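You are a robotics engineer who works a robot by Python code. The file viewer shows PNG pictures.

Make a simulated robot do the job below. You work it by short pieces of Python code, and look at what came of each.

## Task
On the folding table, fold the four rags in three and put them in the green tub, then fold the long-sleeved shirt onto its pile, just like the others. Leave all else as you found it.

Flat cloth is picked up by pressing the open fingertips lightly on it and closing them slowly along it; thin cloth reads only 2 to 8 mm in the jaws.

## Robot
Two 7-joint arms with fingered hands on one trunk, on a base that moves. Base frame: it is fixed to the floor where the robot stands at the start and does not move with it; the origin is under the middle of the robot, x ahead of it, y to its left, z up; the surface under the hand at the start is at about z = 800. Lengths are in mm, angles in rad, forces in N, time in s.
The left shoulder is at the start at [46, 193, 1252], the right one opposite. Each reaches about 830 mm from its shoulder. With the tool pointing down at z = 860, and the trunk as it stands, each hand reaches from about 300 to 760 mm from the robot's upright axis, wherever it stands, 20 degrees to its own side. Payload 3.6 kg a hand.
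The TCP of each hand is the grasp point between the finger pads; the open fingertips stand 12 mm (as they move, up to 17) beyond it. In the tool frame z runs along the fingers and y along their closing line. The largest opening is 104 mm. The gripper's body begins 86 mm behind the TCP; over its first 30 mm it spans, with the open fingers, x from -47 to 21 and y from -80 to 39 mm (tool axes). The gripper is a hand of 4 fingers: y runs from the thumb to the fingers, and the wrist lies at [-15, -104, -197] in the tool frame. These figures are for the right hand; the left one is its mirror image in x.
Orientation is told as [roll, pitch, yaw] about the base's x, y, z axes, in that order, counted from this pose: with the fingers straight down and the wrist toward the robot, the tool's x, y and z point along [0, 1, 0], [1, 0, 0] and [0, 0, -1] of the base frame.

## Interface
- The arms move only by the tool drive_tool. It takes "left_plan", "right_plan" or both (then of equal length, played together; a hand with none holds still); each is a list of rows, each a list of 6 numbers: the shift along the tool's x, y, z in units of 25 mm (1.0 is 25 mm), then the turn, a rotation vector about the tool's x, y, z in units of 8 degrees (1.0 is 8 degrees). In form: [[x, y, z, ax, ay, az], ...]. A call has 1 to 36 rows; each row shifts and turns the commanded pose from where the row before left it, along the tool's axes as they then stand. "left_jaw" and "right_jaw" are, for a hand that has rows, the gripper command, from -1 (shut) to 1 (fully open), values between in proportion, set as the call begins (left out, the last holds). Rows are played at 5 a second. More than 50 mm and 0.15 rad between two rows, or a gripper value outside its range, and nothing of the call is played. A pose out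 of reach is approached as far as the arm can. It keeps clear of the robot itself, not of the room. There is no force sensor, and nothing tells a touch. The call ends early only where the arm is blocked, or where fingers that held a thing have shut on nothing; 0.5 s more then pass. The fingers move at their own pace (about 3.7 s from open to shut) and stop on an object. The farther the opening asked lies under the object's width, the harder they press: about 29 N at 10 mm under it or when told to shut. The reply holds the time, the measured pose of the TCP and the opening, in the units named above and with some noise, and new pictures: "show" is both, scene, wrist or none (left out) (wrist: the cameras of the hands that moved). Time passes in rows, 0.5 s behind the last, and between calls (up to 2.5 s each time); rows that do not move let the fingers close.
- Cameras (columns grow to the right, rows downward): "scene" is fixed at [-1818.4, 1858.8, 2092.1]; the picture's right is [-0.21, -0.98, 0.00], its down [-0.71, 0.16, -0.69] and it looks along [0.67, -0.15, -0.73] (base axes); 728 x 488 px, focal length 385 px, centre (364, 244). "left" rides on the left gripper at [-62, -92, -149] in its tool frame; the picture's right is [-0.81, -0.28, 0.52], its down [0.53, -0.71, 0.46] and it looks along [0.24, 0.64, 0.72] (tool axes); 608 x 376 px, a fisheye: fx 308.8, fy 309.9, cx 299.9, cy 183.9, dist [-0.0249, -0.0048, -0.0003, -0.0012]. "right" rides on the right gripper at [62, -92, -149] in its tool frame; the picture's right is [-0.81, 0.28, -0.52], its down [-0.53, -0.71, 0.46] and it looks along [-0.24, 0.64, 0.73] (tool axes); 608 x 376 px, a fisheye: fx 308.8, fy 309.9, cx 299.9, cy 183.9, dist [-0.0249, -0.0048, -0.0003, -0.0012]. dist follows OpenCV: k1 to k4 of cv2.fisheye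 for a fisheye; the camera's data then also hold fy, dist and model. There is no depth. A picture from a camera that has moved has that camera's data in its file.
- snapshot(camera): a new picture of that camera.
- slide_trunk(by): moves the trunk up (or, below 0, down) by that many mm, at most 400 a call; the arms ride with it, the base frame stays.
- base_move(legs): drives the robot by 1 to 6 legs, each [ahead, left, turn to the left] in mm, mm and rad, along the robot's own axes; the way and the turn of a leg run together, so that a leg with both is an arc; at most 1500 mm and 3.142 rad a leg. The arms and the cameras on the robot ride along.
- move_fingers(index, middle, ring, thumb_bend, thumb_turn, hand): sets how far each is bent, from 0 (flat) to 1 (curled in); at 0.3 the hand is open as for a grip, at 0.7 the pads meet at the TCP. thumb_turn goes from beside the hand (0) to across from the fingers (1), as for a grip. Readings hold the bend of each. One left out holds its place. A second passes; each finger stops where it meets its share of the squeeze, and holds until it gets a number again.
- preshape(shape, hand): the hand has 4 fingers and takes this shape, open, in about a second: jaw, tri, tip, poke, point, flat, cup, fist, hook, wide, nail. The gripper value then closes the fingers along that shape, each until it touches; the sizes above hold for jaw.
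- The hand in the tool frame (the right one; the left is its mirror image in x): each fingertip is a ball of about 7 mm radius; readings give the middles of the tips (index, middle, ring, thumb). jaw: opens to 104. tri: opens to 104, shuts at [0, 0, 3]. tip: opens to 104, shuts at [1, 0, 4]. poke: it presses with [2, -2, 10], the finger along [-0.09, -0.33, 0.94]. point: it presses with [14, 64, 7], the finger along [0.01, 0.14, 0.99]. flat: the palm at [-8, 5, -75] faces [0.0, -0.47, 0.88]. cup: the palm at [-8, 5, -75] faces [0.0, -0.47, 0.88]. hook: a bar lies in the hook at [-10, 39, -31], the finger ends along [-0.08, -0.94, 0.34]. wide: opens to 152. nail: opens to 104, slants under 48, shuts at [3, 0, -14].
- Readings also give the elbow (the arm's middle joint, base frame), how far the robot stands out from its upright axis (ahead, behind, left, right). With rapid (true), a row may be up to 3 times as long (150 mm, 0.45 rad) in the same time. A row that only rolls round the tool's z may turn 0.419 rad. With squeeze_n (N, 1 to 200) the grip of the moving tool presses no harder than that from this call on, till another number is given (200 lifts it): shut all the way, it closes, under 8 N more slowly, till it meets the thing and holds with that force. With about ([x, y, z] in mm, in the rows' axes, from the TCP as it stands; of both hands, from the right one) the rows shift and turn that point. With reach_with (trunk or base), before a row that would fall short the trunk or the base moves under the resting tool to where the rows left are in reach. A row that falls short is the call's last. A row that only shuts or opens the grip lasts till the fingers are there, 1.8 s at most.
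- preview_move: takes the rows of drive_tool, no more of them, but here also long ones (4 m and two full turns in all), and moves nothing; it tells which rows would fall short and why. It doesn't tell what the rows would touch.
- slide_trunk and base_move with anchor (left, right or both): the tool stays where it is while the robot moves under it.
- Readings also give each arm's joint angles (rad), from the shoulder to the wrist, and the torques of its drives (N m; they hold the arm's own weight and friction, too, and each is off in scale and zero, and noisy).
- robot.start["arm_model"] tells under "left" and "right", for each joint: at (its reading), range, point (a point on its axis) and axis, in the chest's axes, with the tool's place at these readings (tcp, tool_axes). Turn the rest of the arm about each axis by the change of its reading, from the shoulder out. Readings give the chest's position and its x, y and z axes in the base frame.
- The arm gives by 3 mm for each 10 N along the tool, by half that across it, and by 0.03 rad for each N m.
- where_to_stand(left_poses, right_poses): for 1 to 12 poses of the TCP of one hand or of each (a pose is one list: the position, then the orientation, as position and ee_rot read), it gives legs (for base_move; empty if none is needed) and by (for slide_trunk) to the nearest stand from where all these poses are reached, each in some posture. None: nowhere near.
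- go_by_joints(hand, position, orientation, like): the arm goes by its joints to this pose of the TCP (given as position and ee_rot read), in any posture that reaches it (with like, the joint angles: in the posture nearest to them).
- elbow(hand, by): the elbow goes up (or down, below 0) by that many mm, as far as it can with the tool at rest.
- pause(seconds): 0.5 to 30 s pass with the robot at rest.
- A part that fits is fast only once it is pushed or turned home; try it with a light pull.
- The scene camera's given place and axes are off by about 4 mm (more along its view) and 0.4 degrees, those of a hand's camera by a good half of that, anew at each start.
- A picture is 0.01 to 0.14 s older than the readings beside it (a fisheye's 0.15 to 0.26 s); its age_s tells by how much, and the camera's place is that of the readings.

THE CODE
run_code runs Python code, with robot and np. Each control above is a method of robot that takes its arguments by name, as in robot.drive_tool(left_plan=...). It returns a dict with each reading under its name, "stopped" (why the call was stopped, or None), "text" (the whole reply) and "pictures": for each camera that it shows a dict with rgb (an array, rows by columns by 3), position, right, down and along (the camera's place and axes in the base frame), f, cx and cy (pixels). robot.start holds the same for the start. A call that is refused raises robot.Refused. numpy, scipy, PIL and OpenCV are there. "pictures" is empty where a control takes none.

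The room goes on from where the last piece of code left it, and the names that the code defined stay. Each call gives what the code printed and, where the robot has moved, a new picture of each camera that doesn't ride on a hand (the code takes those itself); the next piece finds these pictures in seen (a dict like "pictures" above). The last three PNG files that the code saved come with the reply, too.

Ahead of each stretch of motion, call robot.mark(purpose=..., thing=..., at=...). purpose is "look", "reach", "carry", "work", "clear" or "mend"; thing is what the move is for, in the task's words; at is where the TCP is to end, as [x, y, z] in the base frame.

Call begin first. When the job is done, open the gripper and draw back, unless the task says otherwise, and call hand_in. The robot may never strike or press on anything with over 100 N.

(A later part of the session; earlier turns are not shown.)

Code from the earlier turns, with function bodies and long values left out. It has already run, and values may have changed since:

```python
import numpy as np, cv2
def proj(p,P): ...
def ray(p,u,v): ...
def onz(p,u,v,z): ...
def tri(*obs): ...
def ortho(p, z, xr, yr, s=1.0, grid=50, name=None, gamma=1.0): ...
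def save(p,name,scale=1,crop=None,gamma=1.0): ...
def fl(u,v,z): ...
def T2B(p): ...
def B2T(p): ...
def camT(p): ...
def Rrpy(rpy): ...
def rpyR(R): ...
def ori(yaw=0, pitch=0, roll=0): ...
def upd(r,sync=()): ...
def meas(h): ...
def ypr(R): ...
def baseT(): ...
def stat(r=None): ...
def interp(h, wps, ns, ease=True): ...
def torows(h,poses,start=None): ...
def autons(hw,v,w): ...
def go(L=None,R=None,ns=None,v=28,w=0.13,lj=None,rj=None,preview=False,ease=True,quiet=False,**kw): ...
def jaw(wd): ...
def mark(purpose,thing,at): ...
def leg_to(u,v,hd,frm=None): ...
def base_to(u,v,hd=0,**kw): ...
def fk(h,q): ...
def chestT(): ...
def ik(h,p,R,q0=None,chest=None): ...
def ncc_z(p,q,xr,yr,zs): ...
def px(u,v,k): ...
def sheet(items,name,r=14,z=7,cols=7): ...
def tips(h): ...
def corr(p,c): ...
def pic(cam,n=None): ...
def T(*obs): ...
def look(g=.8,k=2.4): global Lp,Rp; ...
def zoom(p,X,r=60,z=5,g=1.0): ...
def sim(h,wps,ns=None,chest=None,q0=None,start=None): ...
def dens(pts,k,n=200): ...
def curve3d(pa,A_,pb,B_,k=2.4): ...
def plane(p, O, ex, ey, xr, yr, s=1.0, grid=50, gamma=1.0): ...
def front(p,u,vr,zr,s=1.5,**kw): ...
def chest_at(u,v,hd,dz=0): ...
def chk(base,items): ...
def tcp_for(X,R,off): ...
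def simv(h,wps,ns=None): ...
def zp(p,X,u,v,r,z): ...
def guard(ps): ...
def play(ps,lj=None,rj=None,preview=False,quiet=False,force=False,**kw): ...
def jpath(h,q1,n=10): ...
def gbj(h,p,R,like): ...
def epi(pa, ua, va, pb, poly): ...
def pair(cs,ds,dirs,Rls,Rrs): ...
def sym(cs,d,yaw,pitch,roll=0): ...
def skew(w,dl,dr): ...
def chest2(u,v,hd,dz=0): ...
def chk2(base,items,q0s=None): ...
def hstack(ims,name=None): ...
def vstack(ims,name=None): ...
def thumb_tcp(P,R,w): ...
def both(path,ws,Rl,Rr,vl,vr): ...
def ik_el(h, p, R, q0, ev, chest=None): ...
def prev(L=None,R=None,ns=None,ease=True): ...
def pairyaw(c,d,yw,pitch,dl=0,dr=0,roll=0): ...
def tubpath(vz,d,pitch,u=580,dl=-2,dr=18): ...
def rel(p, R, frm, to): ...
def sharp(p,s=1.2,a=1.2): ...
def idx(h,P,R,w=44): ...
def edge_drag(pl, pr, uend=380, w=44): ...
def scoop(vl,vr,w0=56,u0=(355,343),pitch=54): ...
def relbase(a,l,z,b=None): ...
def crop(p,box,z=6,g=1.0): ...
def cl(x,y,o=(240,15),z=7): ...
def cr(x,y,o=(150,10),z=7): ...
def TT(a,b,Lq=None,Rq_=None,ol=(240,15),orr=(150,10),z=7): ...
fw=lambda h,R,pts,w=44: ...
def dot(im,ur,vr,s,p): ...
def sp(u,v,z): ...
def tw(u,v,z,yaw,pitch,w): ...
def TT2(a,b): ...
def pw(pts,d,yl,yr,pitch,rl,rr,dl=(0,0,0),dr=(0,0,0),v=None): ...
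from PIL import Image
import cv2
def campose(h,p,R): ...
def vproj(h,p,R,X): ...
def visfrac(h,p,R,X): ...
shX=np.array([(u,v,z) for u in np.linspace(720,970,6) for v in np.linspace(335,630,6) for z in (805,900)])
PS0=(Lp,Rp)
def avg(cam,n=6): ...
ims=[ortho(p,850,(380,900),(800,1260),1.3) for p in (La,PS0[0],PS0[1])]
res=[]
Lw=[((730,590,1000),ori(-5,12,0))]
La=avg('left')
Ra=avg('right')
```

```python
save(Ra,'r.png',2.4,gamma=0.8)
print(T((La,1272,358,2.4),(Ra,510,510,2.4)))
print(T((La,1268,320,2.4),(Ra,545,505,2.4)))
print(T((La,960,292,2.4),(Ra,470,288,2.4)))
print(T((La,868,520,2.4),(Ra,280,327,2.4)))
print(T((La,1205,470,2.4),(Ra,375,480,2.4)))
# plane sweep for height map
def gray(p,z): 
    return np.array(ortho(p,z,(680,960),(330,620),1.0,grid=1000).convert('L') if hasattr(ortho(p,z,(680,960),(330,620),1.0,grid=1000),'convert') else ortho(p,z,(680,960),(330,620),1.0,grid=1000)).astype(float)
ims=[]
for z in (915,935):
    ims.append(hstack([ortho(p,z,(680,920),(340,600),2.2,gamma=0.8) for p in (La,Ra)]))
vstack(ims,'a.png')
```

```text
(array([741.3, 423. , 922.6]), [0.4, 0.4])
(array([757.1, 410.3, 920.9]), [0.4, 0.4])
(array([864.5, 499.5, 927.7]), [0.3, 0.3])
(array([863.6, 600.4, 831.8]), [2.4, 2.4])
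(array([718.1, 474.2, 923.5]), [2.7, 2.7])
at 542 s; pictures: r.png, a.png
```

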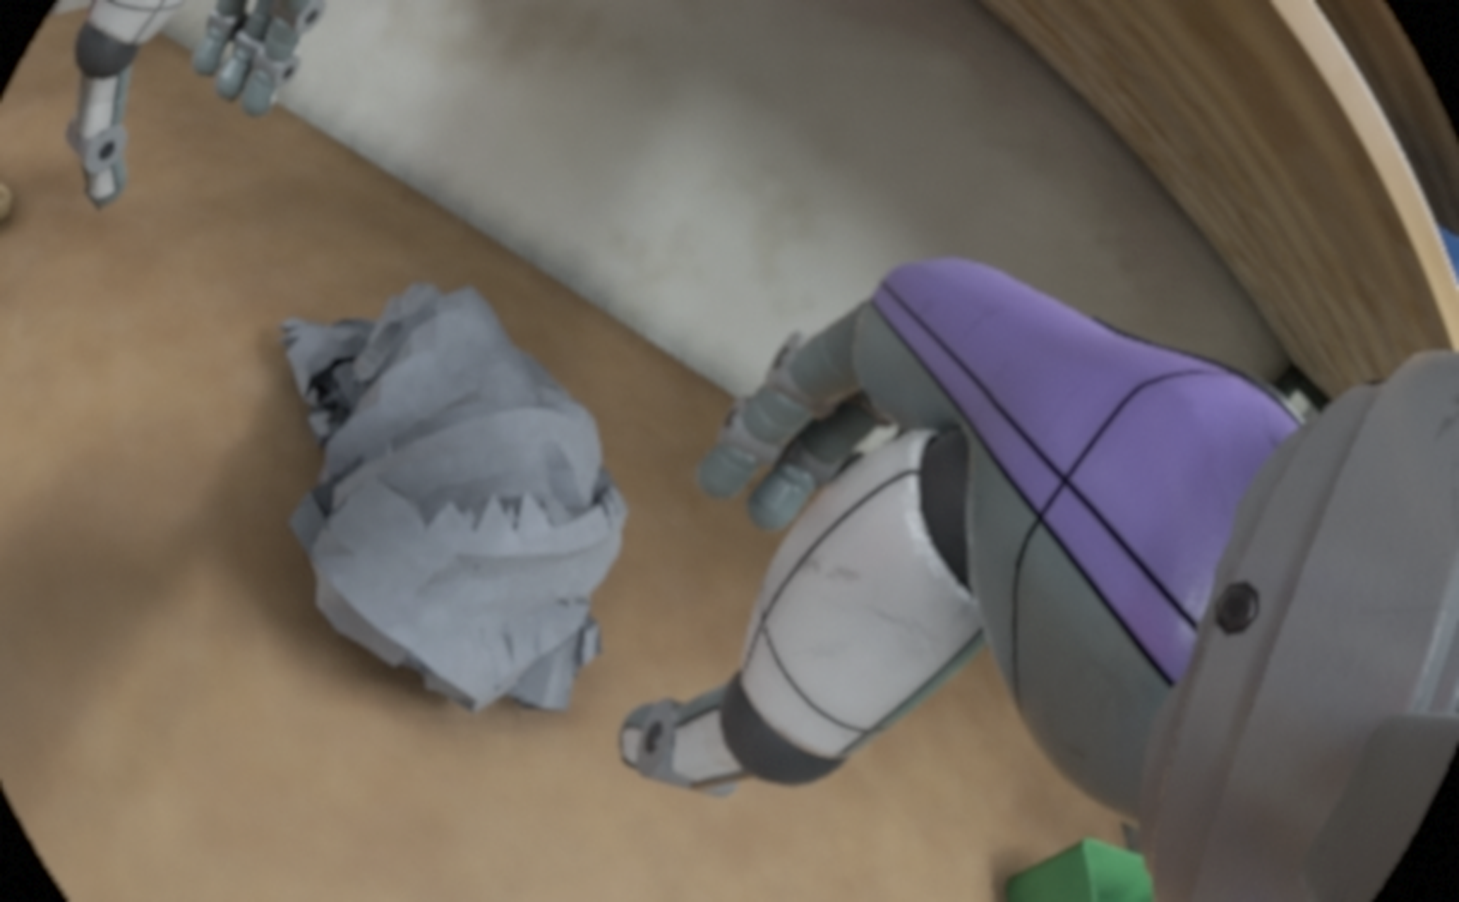

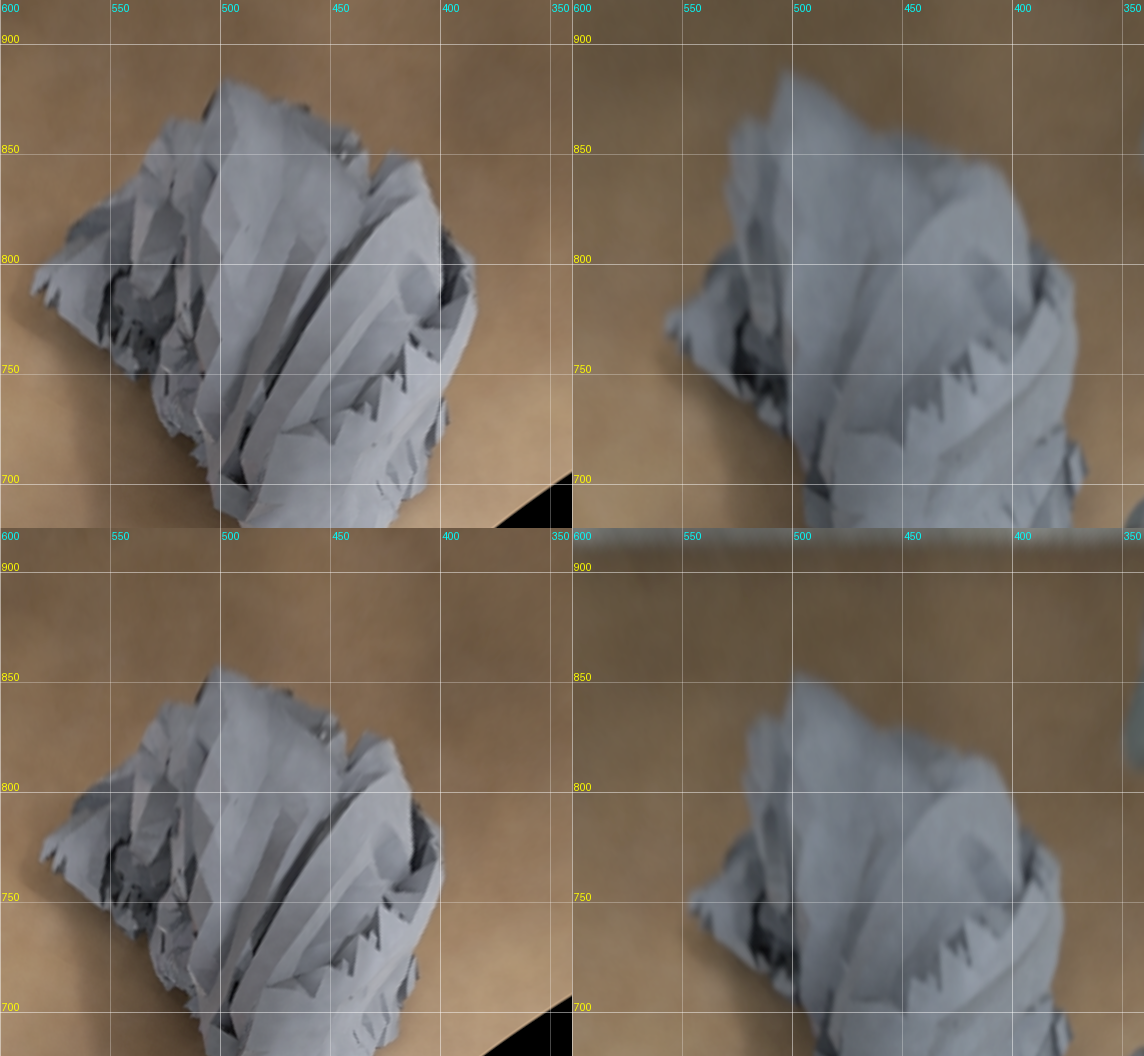

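```python
Rg=ori(30,14,0)
Rw=[((712,425,965),Rg),((728,437,903),Rg)]
Lw=[((660,680,1010),ori(-15,15,0)),((630,715,1015),ori(-25,18,0))]
print(prev(L=Lw,R=Rw,ns=[5,4])); sim('right',Rw,[5,4])
mark('reach','long-sleeved shirt',(728,437,903))
go(L=Lw,R=Rw,ns=[5,4])
look()
```

```text
every row is in reach
left fingertips at the last pose, as now bent (base frame): [[512.0, 810.0, 1023.0], [516.0, 827.0, 1023.0], [519.0, 842.0, 1026.0], [444.0, 833.0, 1000.0]]
right fingertips at the last pose, as now bent (base frame): [[652.0, 600.0, 908.0], [663.0, 587.0, 908.0], [673.0, 574.0, 912.0], [601.0, 547.0, 890.0]]
right maxerr 0.0 q [ 1.45  0.64 -1.33  1.06  1.46 -0.47 -0.24] elbow [ 339.  263. 1140.] v range 174.0 263.0 zmin 1140.0 wrist [ 643.  371. 1034.]
left [ 629.7  715.3 1015.6] ypr [-25.   18.1   0. ] err [-0.3  0.3  0.6] w 60.2 elbow [ 302. 1013. 1136.] q [ 1.34  0.79 -1.1   1.86  0.67 -0.9   0.66]
right [727.3 437.8 903.2] ypr [29.9 14.1  0.2] err [-0.7  0.8  0.2] w 59.1 elbow [ 342.  261. 1147.] q [ 1.48  0.64 -1.41  1.06  1.5  -0.44 -0.23]
t 543.9 base [5.25900e+01 6.15512e+02 1.00000e-03] chest [  76.  617. 1260.]
at 544 s; pictures: scene, l.png, r.png
```

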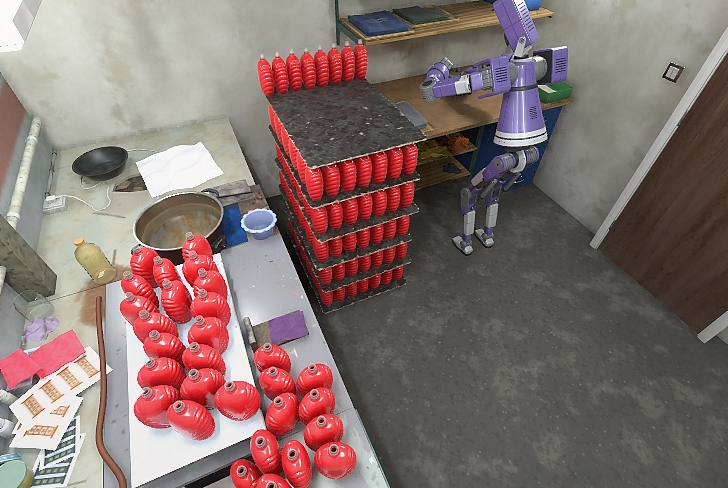

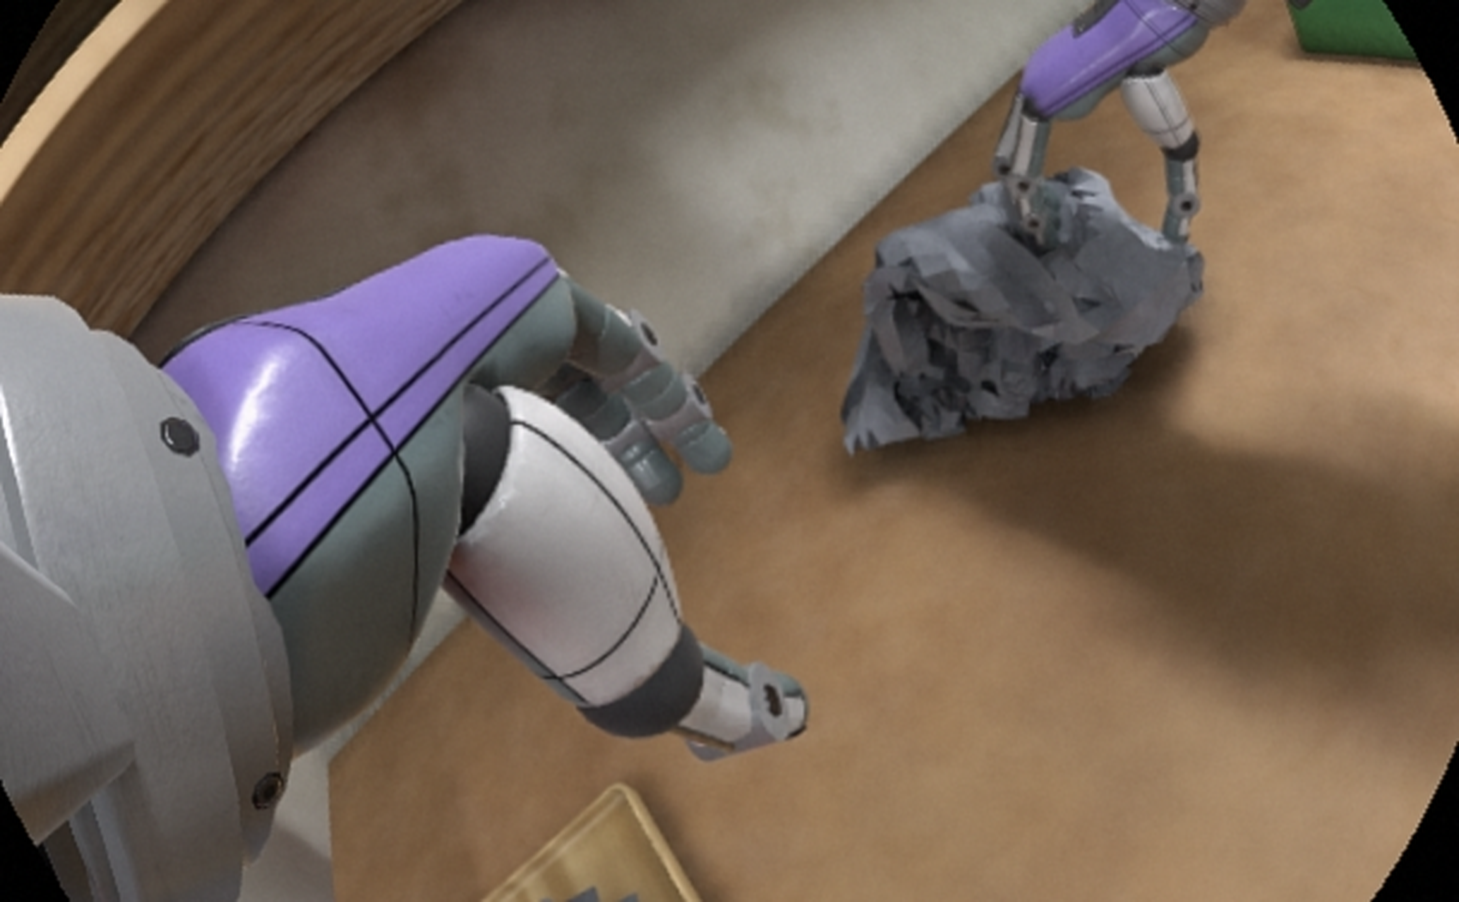

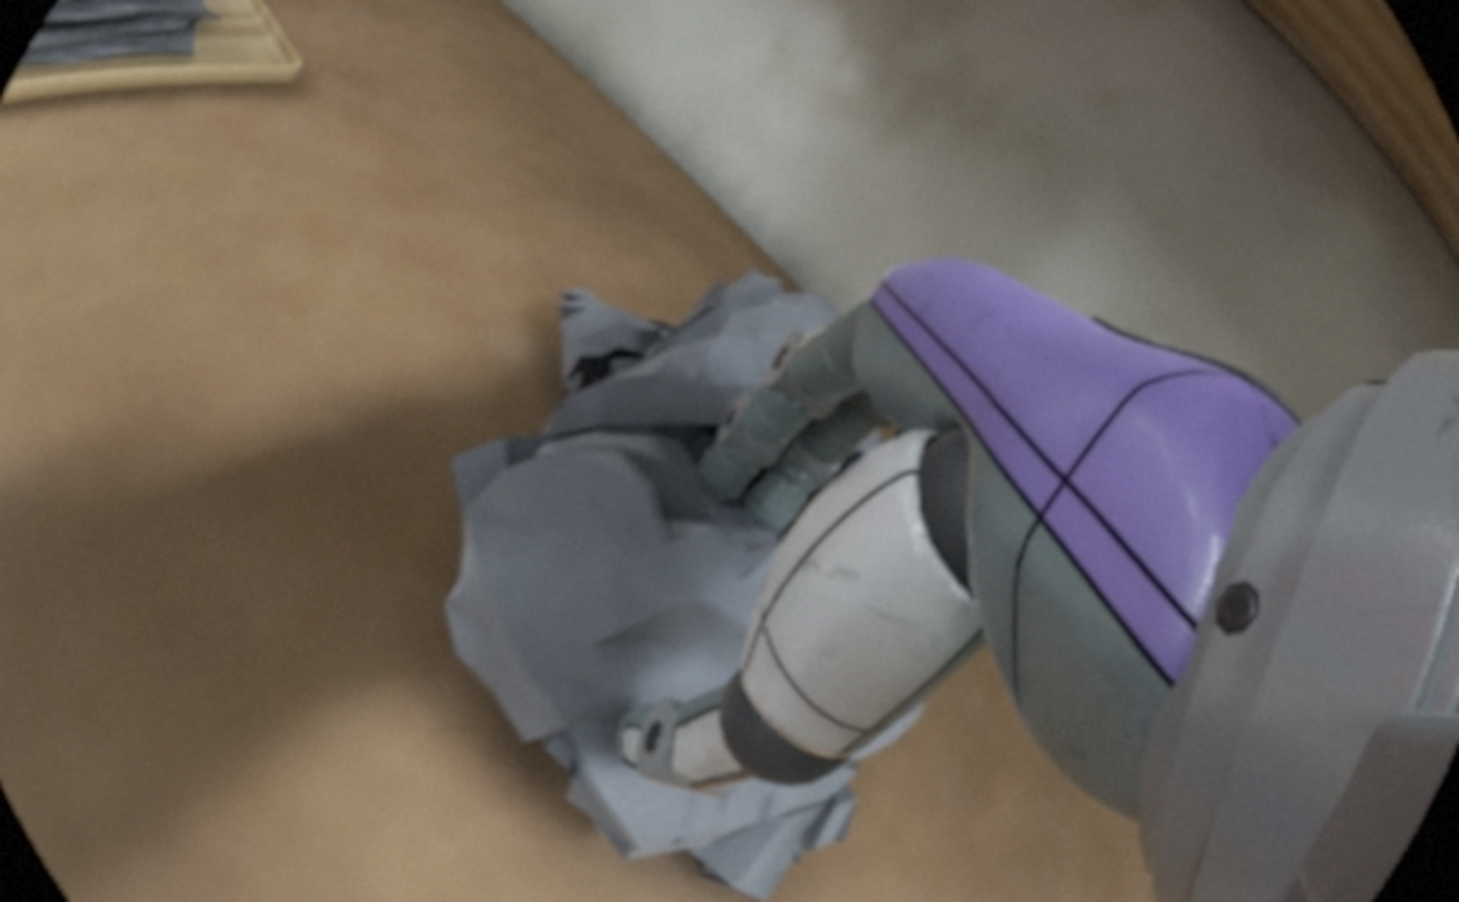

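```python
go(R=[((728,437,901),Rg)],ns=[9],rj=-1,squeeze_n=20,ease=False)
mark('work','long-sleeved shirt',(600,450,1180))
Rw=[((715,438,970),ori(28,16,0)),((620,450,1180),ori(20,35,0))]
print(prev(R=Rw,ns=[4,8]))
go(R=Rw,ns=[4,8])
look()
```

```text
left [ 629.9  714.9 1015.3] ypr [-25.  18.   0.] err [-0.1 -0.1  0.3] w 60.2 elbow [ 302. 1013. 1137.] q [ 1.34  0.79 -1.1   1.86  0.67 -0.9   0.66]
right [726.8 436.4 900.5] ypr [29.9 14.1  0.2] err [-1.2 -0.6 -0.5] w 0.0 elbow [ 341.  261. 1146.] q [ 1.47  0.64 -1.4   1.06  1.51 -0.44 -0.24]
t 549.0 base [5.25900e+01 6.15512e+02 1.00000e-03] chest [  76.  617. 1260.]
every row is in reach
right fingertips at the last pose, as now bent (base frame): [[519.0, 570.0, 1178.0], [530.0, 556.0, 1178.0], [533.0, 539.0, 1180.0], [512.0, 559.0, 1169.0]]
left [ 630.3  715.  1015.1] ypr [-25.  18.   0.] err [ 0.3 -0.   0.1] w 60.2 elbow [ 302. 1014. 1139.] q [ 1.35  0.79 -1.11  1.86  0.68 -0.9   0.68]
right [ 618.6  449.4 1180. ] ypr [19.7 34.8  0.3] err [-1.4 -0.6 -0. ] w 0.0 elbow [ 251.  153. 1226.] q [ 1.66  1.13 -1.18  2.11  0.7  -0.79  0.92]
t 552.2 base [5.25900e+01 6.15512e+02 1.00000e-03] chest [  76.  617. 1259.]
at 552 s; pictures: scene, l.png, r.png
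```

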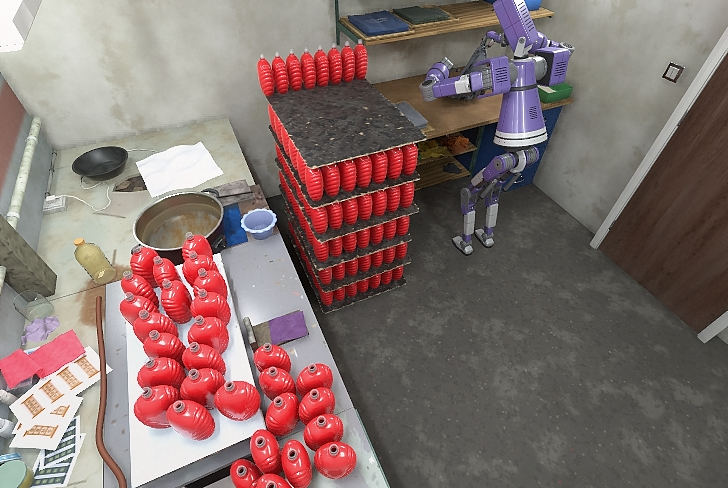

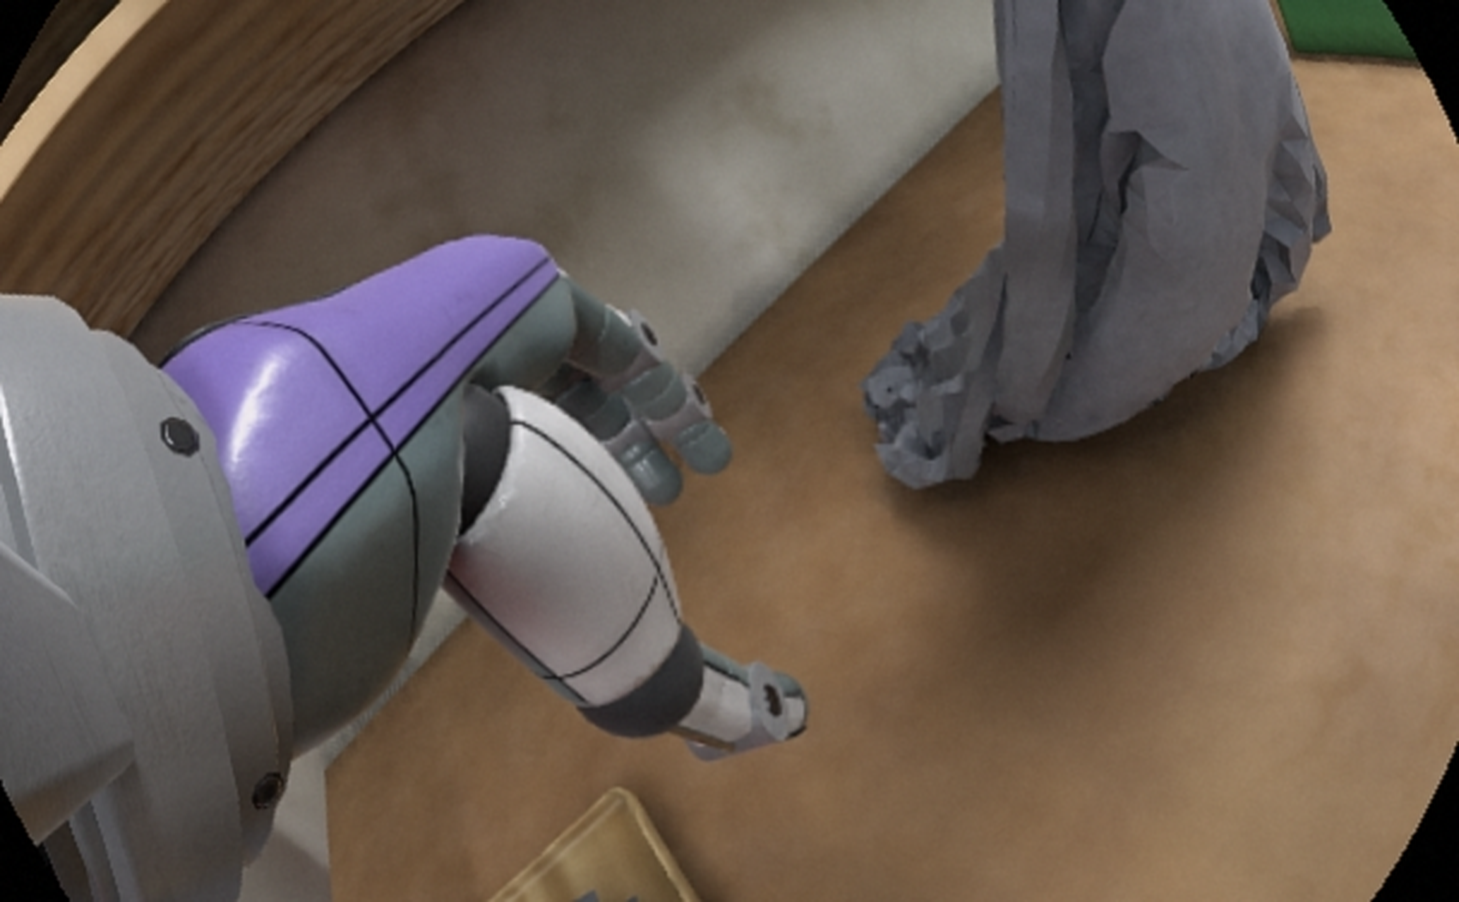

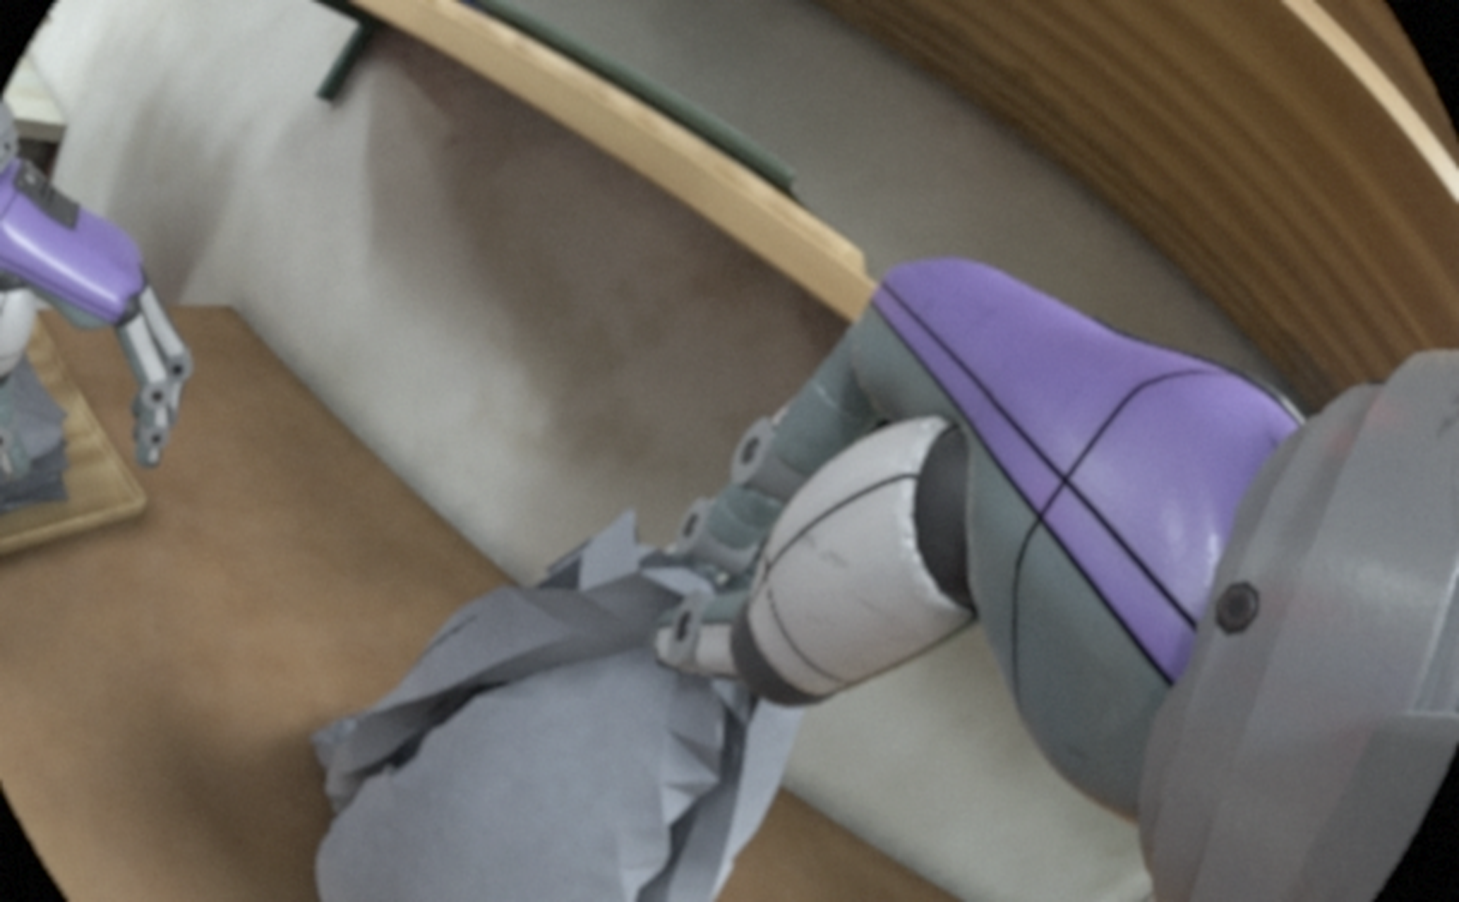

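```python
stat()
Rw=[((590,440,1350),ori(20,55,0)),((560,430,1560),ori(20,75,0))]
hang=np.array([(560+du,430+dv,z) for du in (-80,80) for dv in (-80,80) for z in np.linspace(820,1520,10)])
res=[]
for u in (400,450,500,550):
  for v in (780,850,920):
    for z in (1050,1150,1250):
      for yw in (-60,-45,-30,-15):
        for pt in (30,45,60,75):
          for rl in (-30,0,30):
            f=visfrac('left',(u,v,z),ori(yw,pt,rl),hang); res.append((round(f,2),u,v,z,yw,pt,rl))
res.sort(reverse=True); print(res[:25])
print(prev(R=Rw,ns=[6,7])); sim('right',Rw,[6,7])
```

```text
left [ 630.3  715.  1015.1] ypr [-25.  18.   0.] err [ 0.3 -0.   0.1] w 60.2 elbow [ 302. 1014. 1139.] q [ 1.35  0.79 -1.11  1.86  0.68 -0.9   0.68]
right [ 618.6  449.4 1180. ] ypr [19.7 34.8  0.3] err [-1.4 -0.6 -0. ] w 0.0 elbow [ 251.  153. 1226.] q [ 1.66  1.13 -1.18  2.11  0.7  -0.79  0.92]
t 552.2 base [5.25900e+01 6.15512e+02 1.00000e-03] chest [  76.  617. 1259.]
[(np.float64(1.0), 550, 920, 1250, -45, 45, -30), (np.float64(1.0), 550, 920, 1250, -60, 45, -30), (np.float64(1.0), 550, 920, 1150, -45, 60, -30), (np.float64(1.0), 550, 920, 1050, -60, 75, 0), (np.float64(1.0), 550, 920, 1050, -60, 60, -30), (np.float64(1.0), 500, 920, 1250, -45, 45, -30), (np.float64(1.0), 500, 920, 1250, -60, 60, 0), (np.float64(1.0), 500, 920, 1150, -45, 60, -30), (np.float64(1.0), 500, 920, 1050, -30, 75, -30), (np.float64(1.0), 500, 920, 1050, -60, 75, 0), (np.float64(1.0), 500, 850, 1050, -60, 75, 0), (np.float64(1.0), 450, 920, 1250, -30, 45, -30), (np.float64(1.0), 450, 920, 1250, -45, 45, -30), (np.float64(1.0), 450, 920, 1250, -60, 60, 0), (np.float64(1.0), 450, 920, 1150, -30, 60, -30), (np.float64(1.0), 450, 920, 1150, -60, 60, 0), (np.float64(1.0), 450, 920, 1050, -30, 75, -30), (np.float64(1.0), 450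, 920, 1050, -45, 60, -30), (np.float64(1.0), 450, 920, 1050, -60, 75, 0), (np.float64(1.0), 450, 850, 1150, -60, 60, 0), (np.float64(1.0), 450, 850, 1050, -60, 75, 0), (np.float64(1.0), 400, 920, 1250, -30, 45, -30), (np.float64(1.0), 400, 920, 1250, -45, 60, 0), (np.float64(1.0), 400, 920, 1250, -60, 60, 0), (np.float64(1.0), 400, 920, 1250, -60, 45, 0)]
every row is in reach
right fingertips at the last pose, as now bent (base frame): [[464.0, 538.0, 1561.0], [474.0, 523.0, 1562.0], [478.0, 507.0, 1560.0], [464.0, 530.0, 1547.0]]
right maxerr 0.0 q [ 2.1   1.06 -0.85  1.98  0.77 -0.78  0.9 ] elbow [ 261.  163. 1305.] v range 140.0 163.0 zmin 1223.0 wrist [ 409.  359. 1531.]
at 554 s; pictures: scene
```

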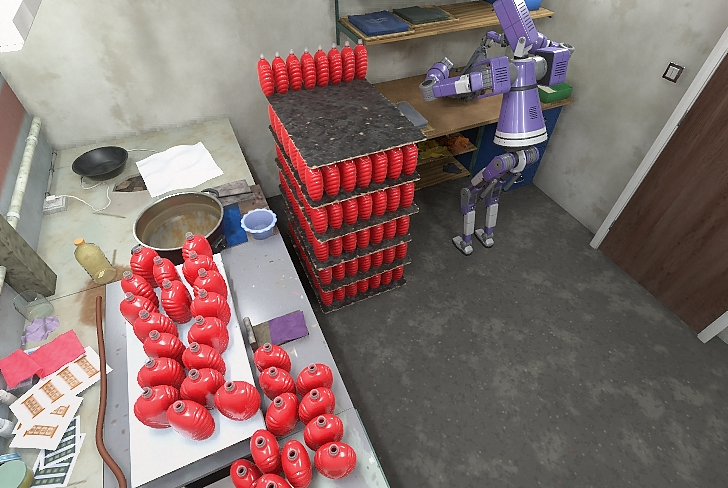

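```python
Lw=[((590,780,1040),ori(-40,42,-5)),((540,830,1070),ori(-52,64,-12))]
print(visfrac('left',*Lw[1],hang))
print(prev(L=Lw,R=Rw,ns=[6,7])[:200]); sim('left',Lw,[6,7])
mark('work','long-sleeved shirt',(560,430,1560))
go(L=Lw,R=Rw,ns=[6,7])
look()
```

```text
0.925
every row is in reach
left fingertips at the last pose, as now bent (base frame): [[377.0, 902.0, 1102.0], [391.0, 913.0, 1101.0], [401.0, 926.0, 1101.0], [356.0, 928.0, 1035.0]]
right fingertips at t
left maxerr 0.0 q [ 1.62  1.25 -1.84  1.58  0.6   1.    0.82] elbow [ 211. 1097. 1210.] v range 1026.0 1103.0 zmin 1137.0 wrist [ 476.  987. 1070.]
left [ 540.8  830.  1070.4] ypr [-51.3  63.8 -12.5] err [0.8 0.  0.4] w 60.2 elbow [ 221. 1095. 1225.] q [ 1.79  1.23 -2.07  1.58  0.7   1.04  0.75]
right [ 557.6  428.8 1560.2] ypr [20.8 75.2 -0.8] err [-2.4 -1.2  0.2] w 0.0 elbow [ 257.  161. 1306.] q [ 2.1   1.07 -0.86  1.99  0.76 -0.77  0.91]
t 557.6 base [5.25900e+01 6.15512e+02 1.00000e-03] chest [  76.  617. 1260.]
at 558 s; pictures: scene, l.png, r.png
```

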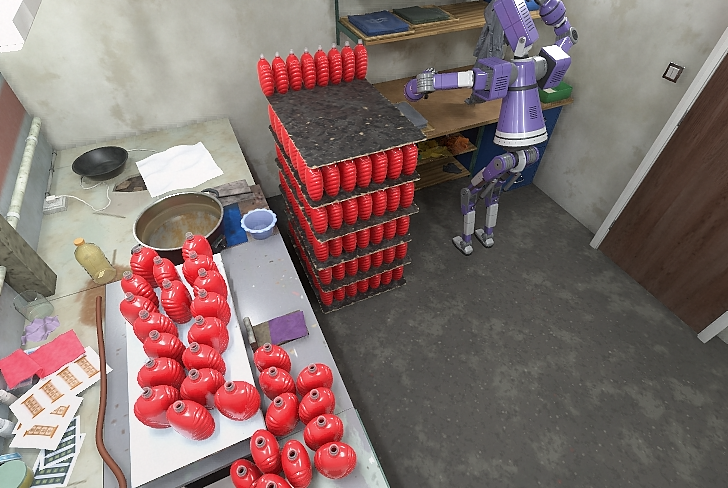

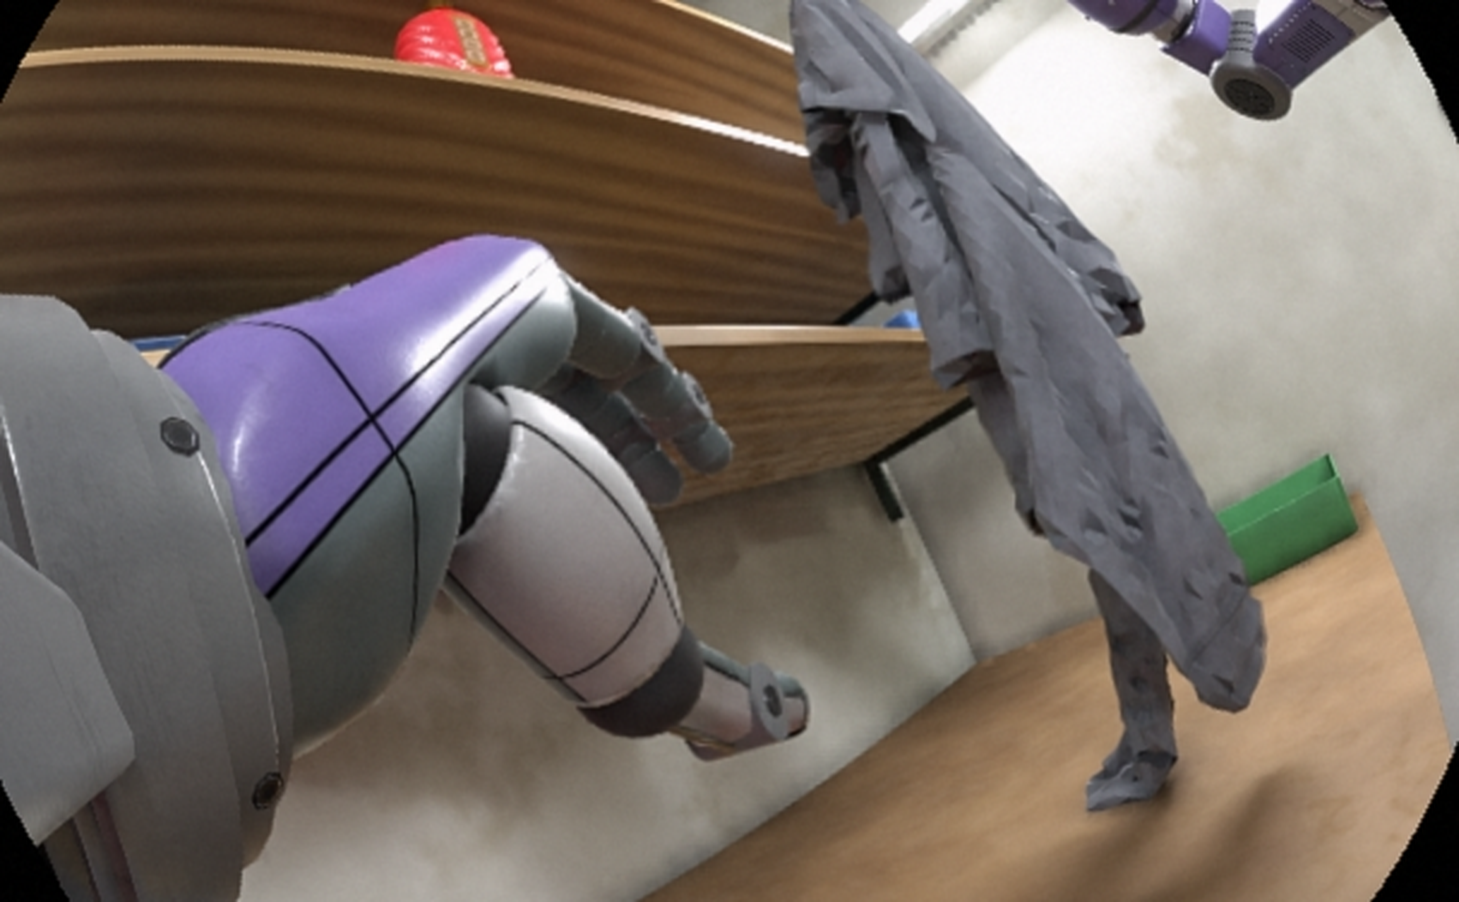

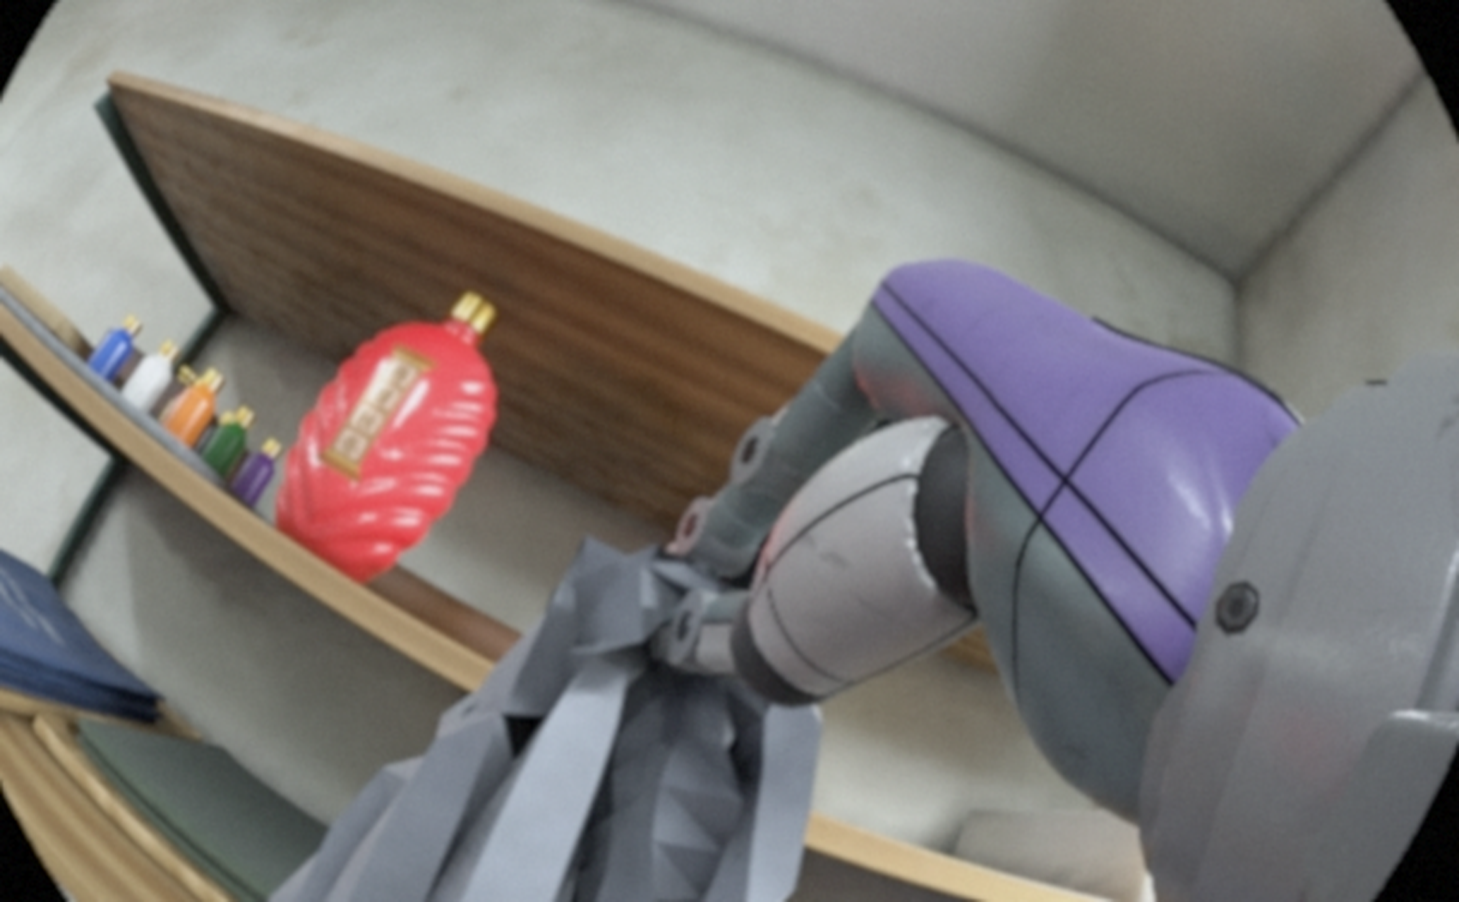

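```python
La=avg('left',8); Ra=avg('right',3); PS3=(La,Ra)
def pj(p,X):
    X=np.asarray(X,float)-p['position']; x,y,z=X@p['right'],X@p['down'],X@p['along']
    if p.get('model')=='fisheye':
        rr=np.hypot(x,y)+1e-9; th=np.arctan2(rr,z); k=p['dist']; td=th*(1+k[0]*th**2+k[1]*th**4+k[2]*th**6+k[3]*th**8)
        return p['cx']+p['f']*td*x/rr,p['cy']+p['fy']*td*y/rr
    return p['cx']+p['f']*x/z,p['cy']+p['f']*y/z
from PIL import ImageDraw
def vplane(p,c,ar,zr,s=1.5,g=0.7,az=None,grid=50,lo=0,hi=255):
    "upright plane through c=(u,v), facing the camera (or azimuth az); a = mm to the picture's right"
    n=np.array(c[:2],float)-p['position'][:2] if az is None else np.array([np.cos(np.radians(az)),np.sin(np.radians(az))])
    n/=np.linalg.norm(n); r=np.array([n[1],-n[0]])
    A,Z=np.meshgrid(np.arange(ar[0],ar[1],1/s),np.arange(zr[1],zr[0],-1/s))
    X=np.stack([c[0]+A*r[0],c[1]+A*r[1],Z],-1); px,py=pj(p,X)
    im=cv2.remap(p['rgb'],px.astype(np.float32),py.astype(np.float32),cv2.INTER_CUBIC)
    im=(255*np.clip((im.astype(float)-lo)/(hi-lo),0,1)**g).astype(np.uint8); I=Image.fromarray(im); d=ImageDraw.Draw(I)
    for z in range(int(np.ceil(zr[0]/grid)*grid),zr[1],grid): y=(zr[1]-z)*s; d.line([(0,y),(12,y)],fill='yellow'); d.text((14,y-5),str(z),fill='yellow')
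    for a in range(int(np.ceil(ar[0]/grid)*grid),ar[1],grid): x=(a-ar[0])*s; d.line([(x,0),(x,12)],fill='cyan'); d.text((x-8,13),str(a),fill='cyan')
    return I
sc=avg('scene',8)
a=vplane(La,(560,430),(-200,200),(780,1600),1.5,1.0,lo=30,hi=170)
b_=vplane(sc,(560,430),(-200,200),(780,1600),1.5,1.0,lo=30,hi=170)
Image.fromarray(np.hstack([np.array(a),np.array(b_)])).save('a.png')
a=vplane(La,(560,430),(-150,150),(1150,1580),2.6,1.0,lo=40,hi=150); b_=vplane(La,(560,430),(-150,150),(780,1210),2.6,1.0,lo=40,hi=150)
Image.fromarray(np.hstack([np.array(a),np.array(b_)])).save('b.png')
print(La['position'])
```

```text
[ 403.40166639  955.04025611 1053.98212353]
at 562 s; pictures: a.png, b.png
```

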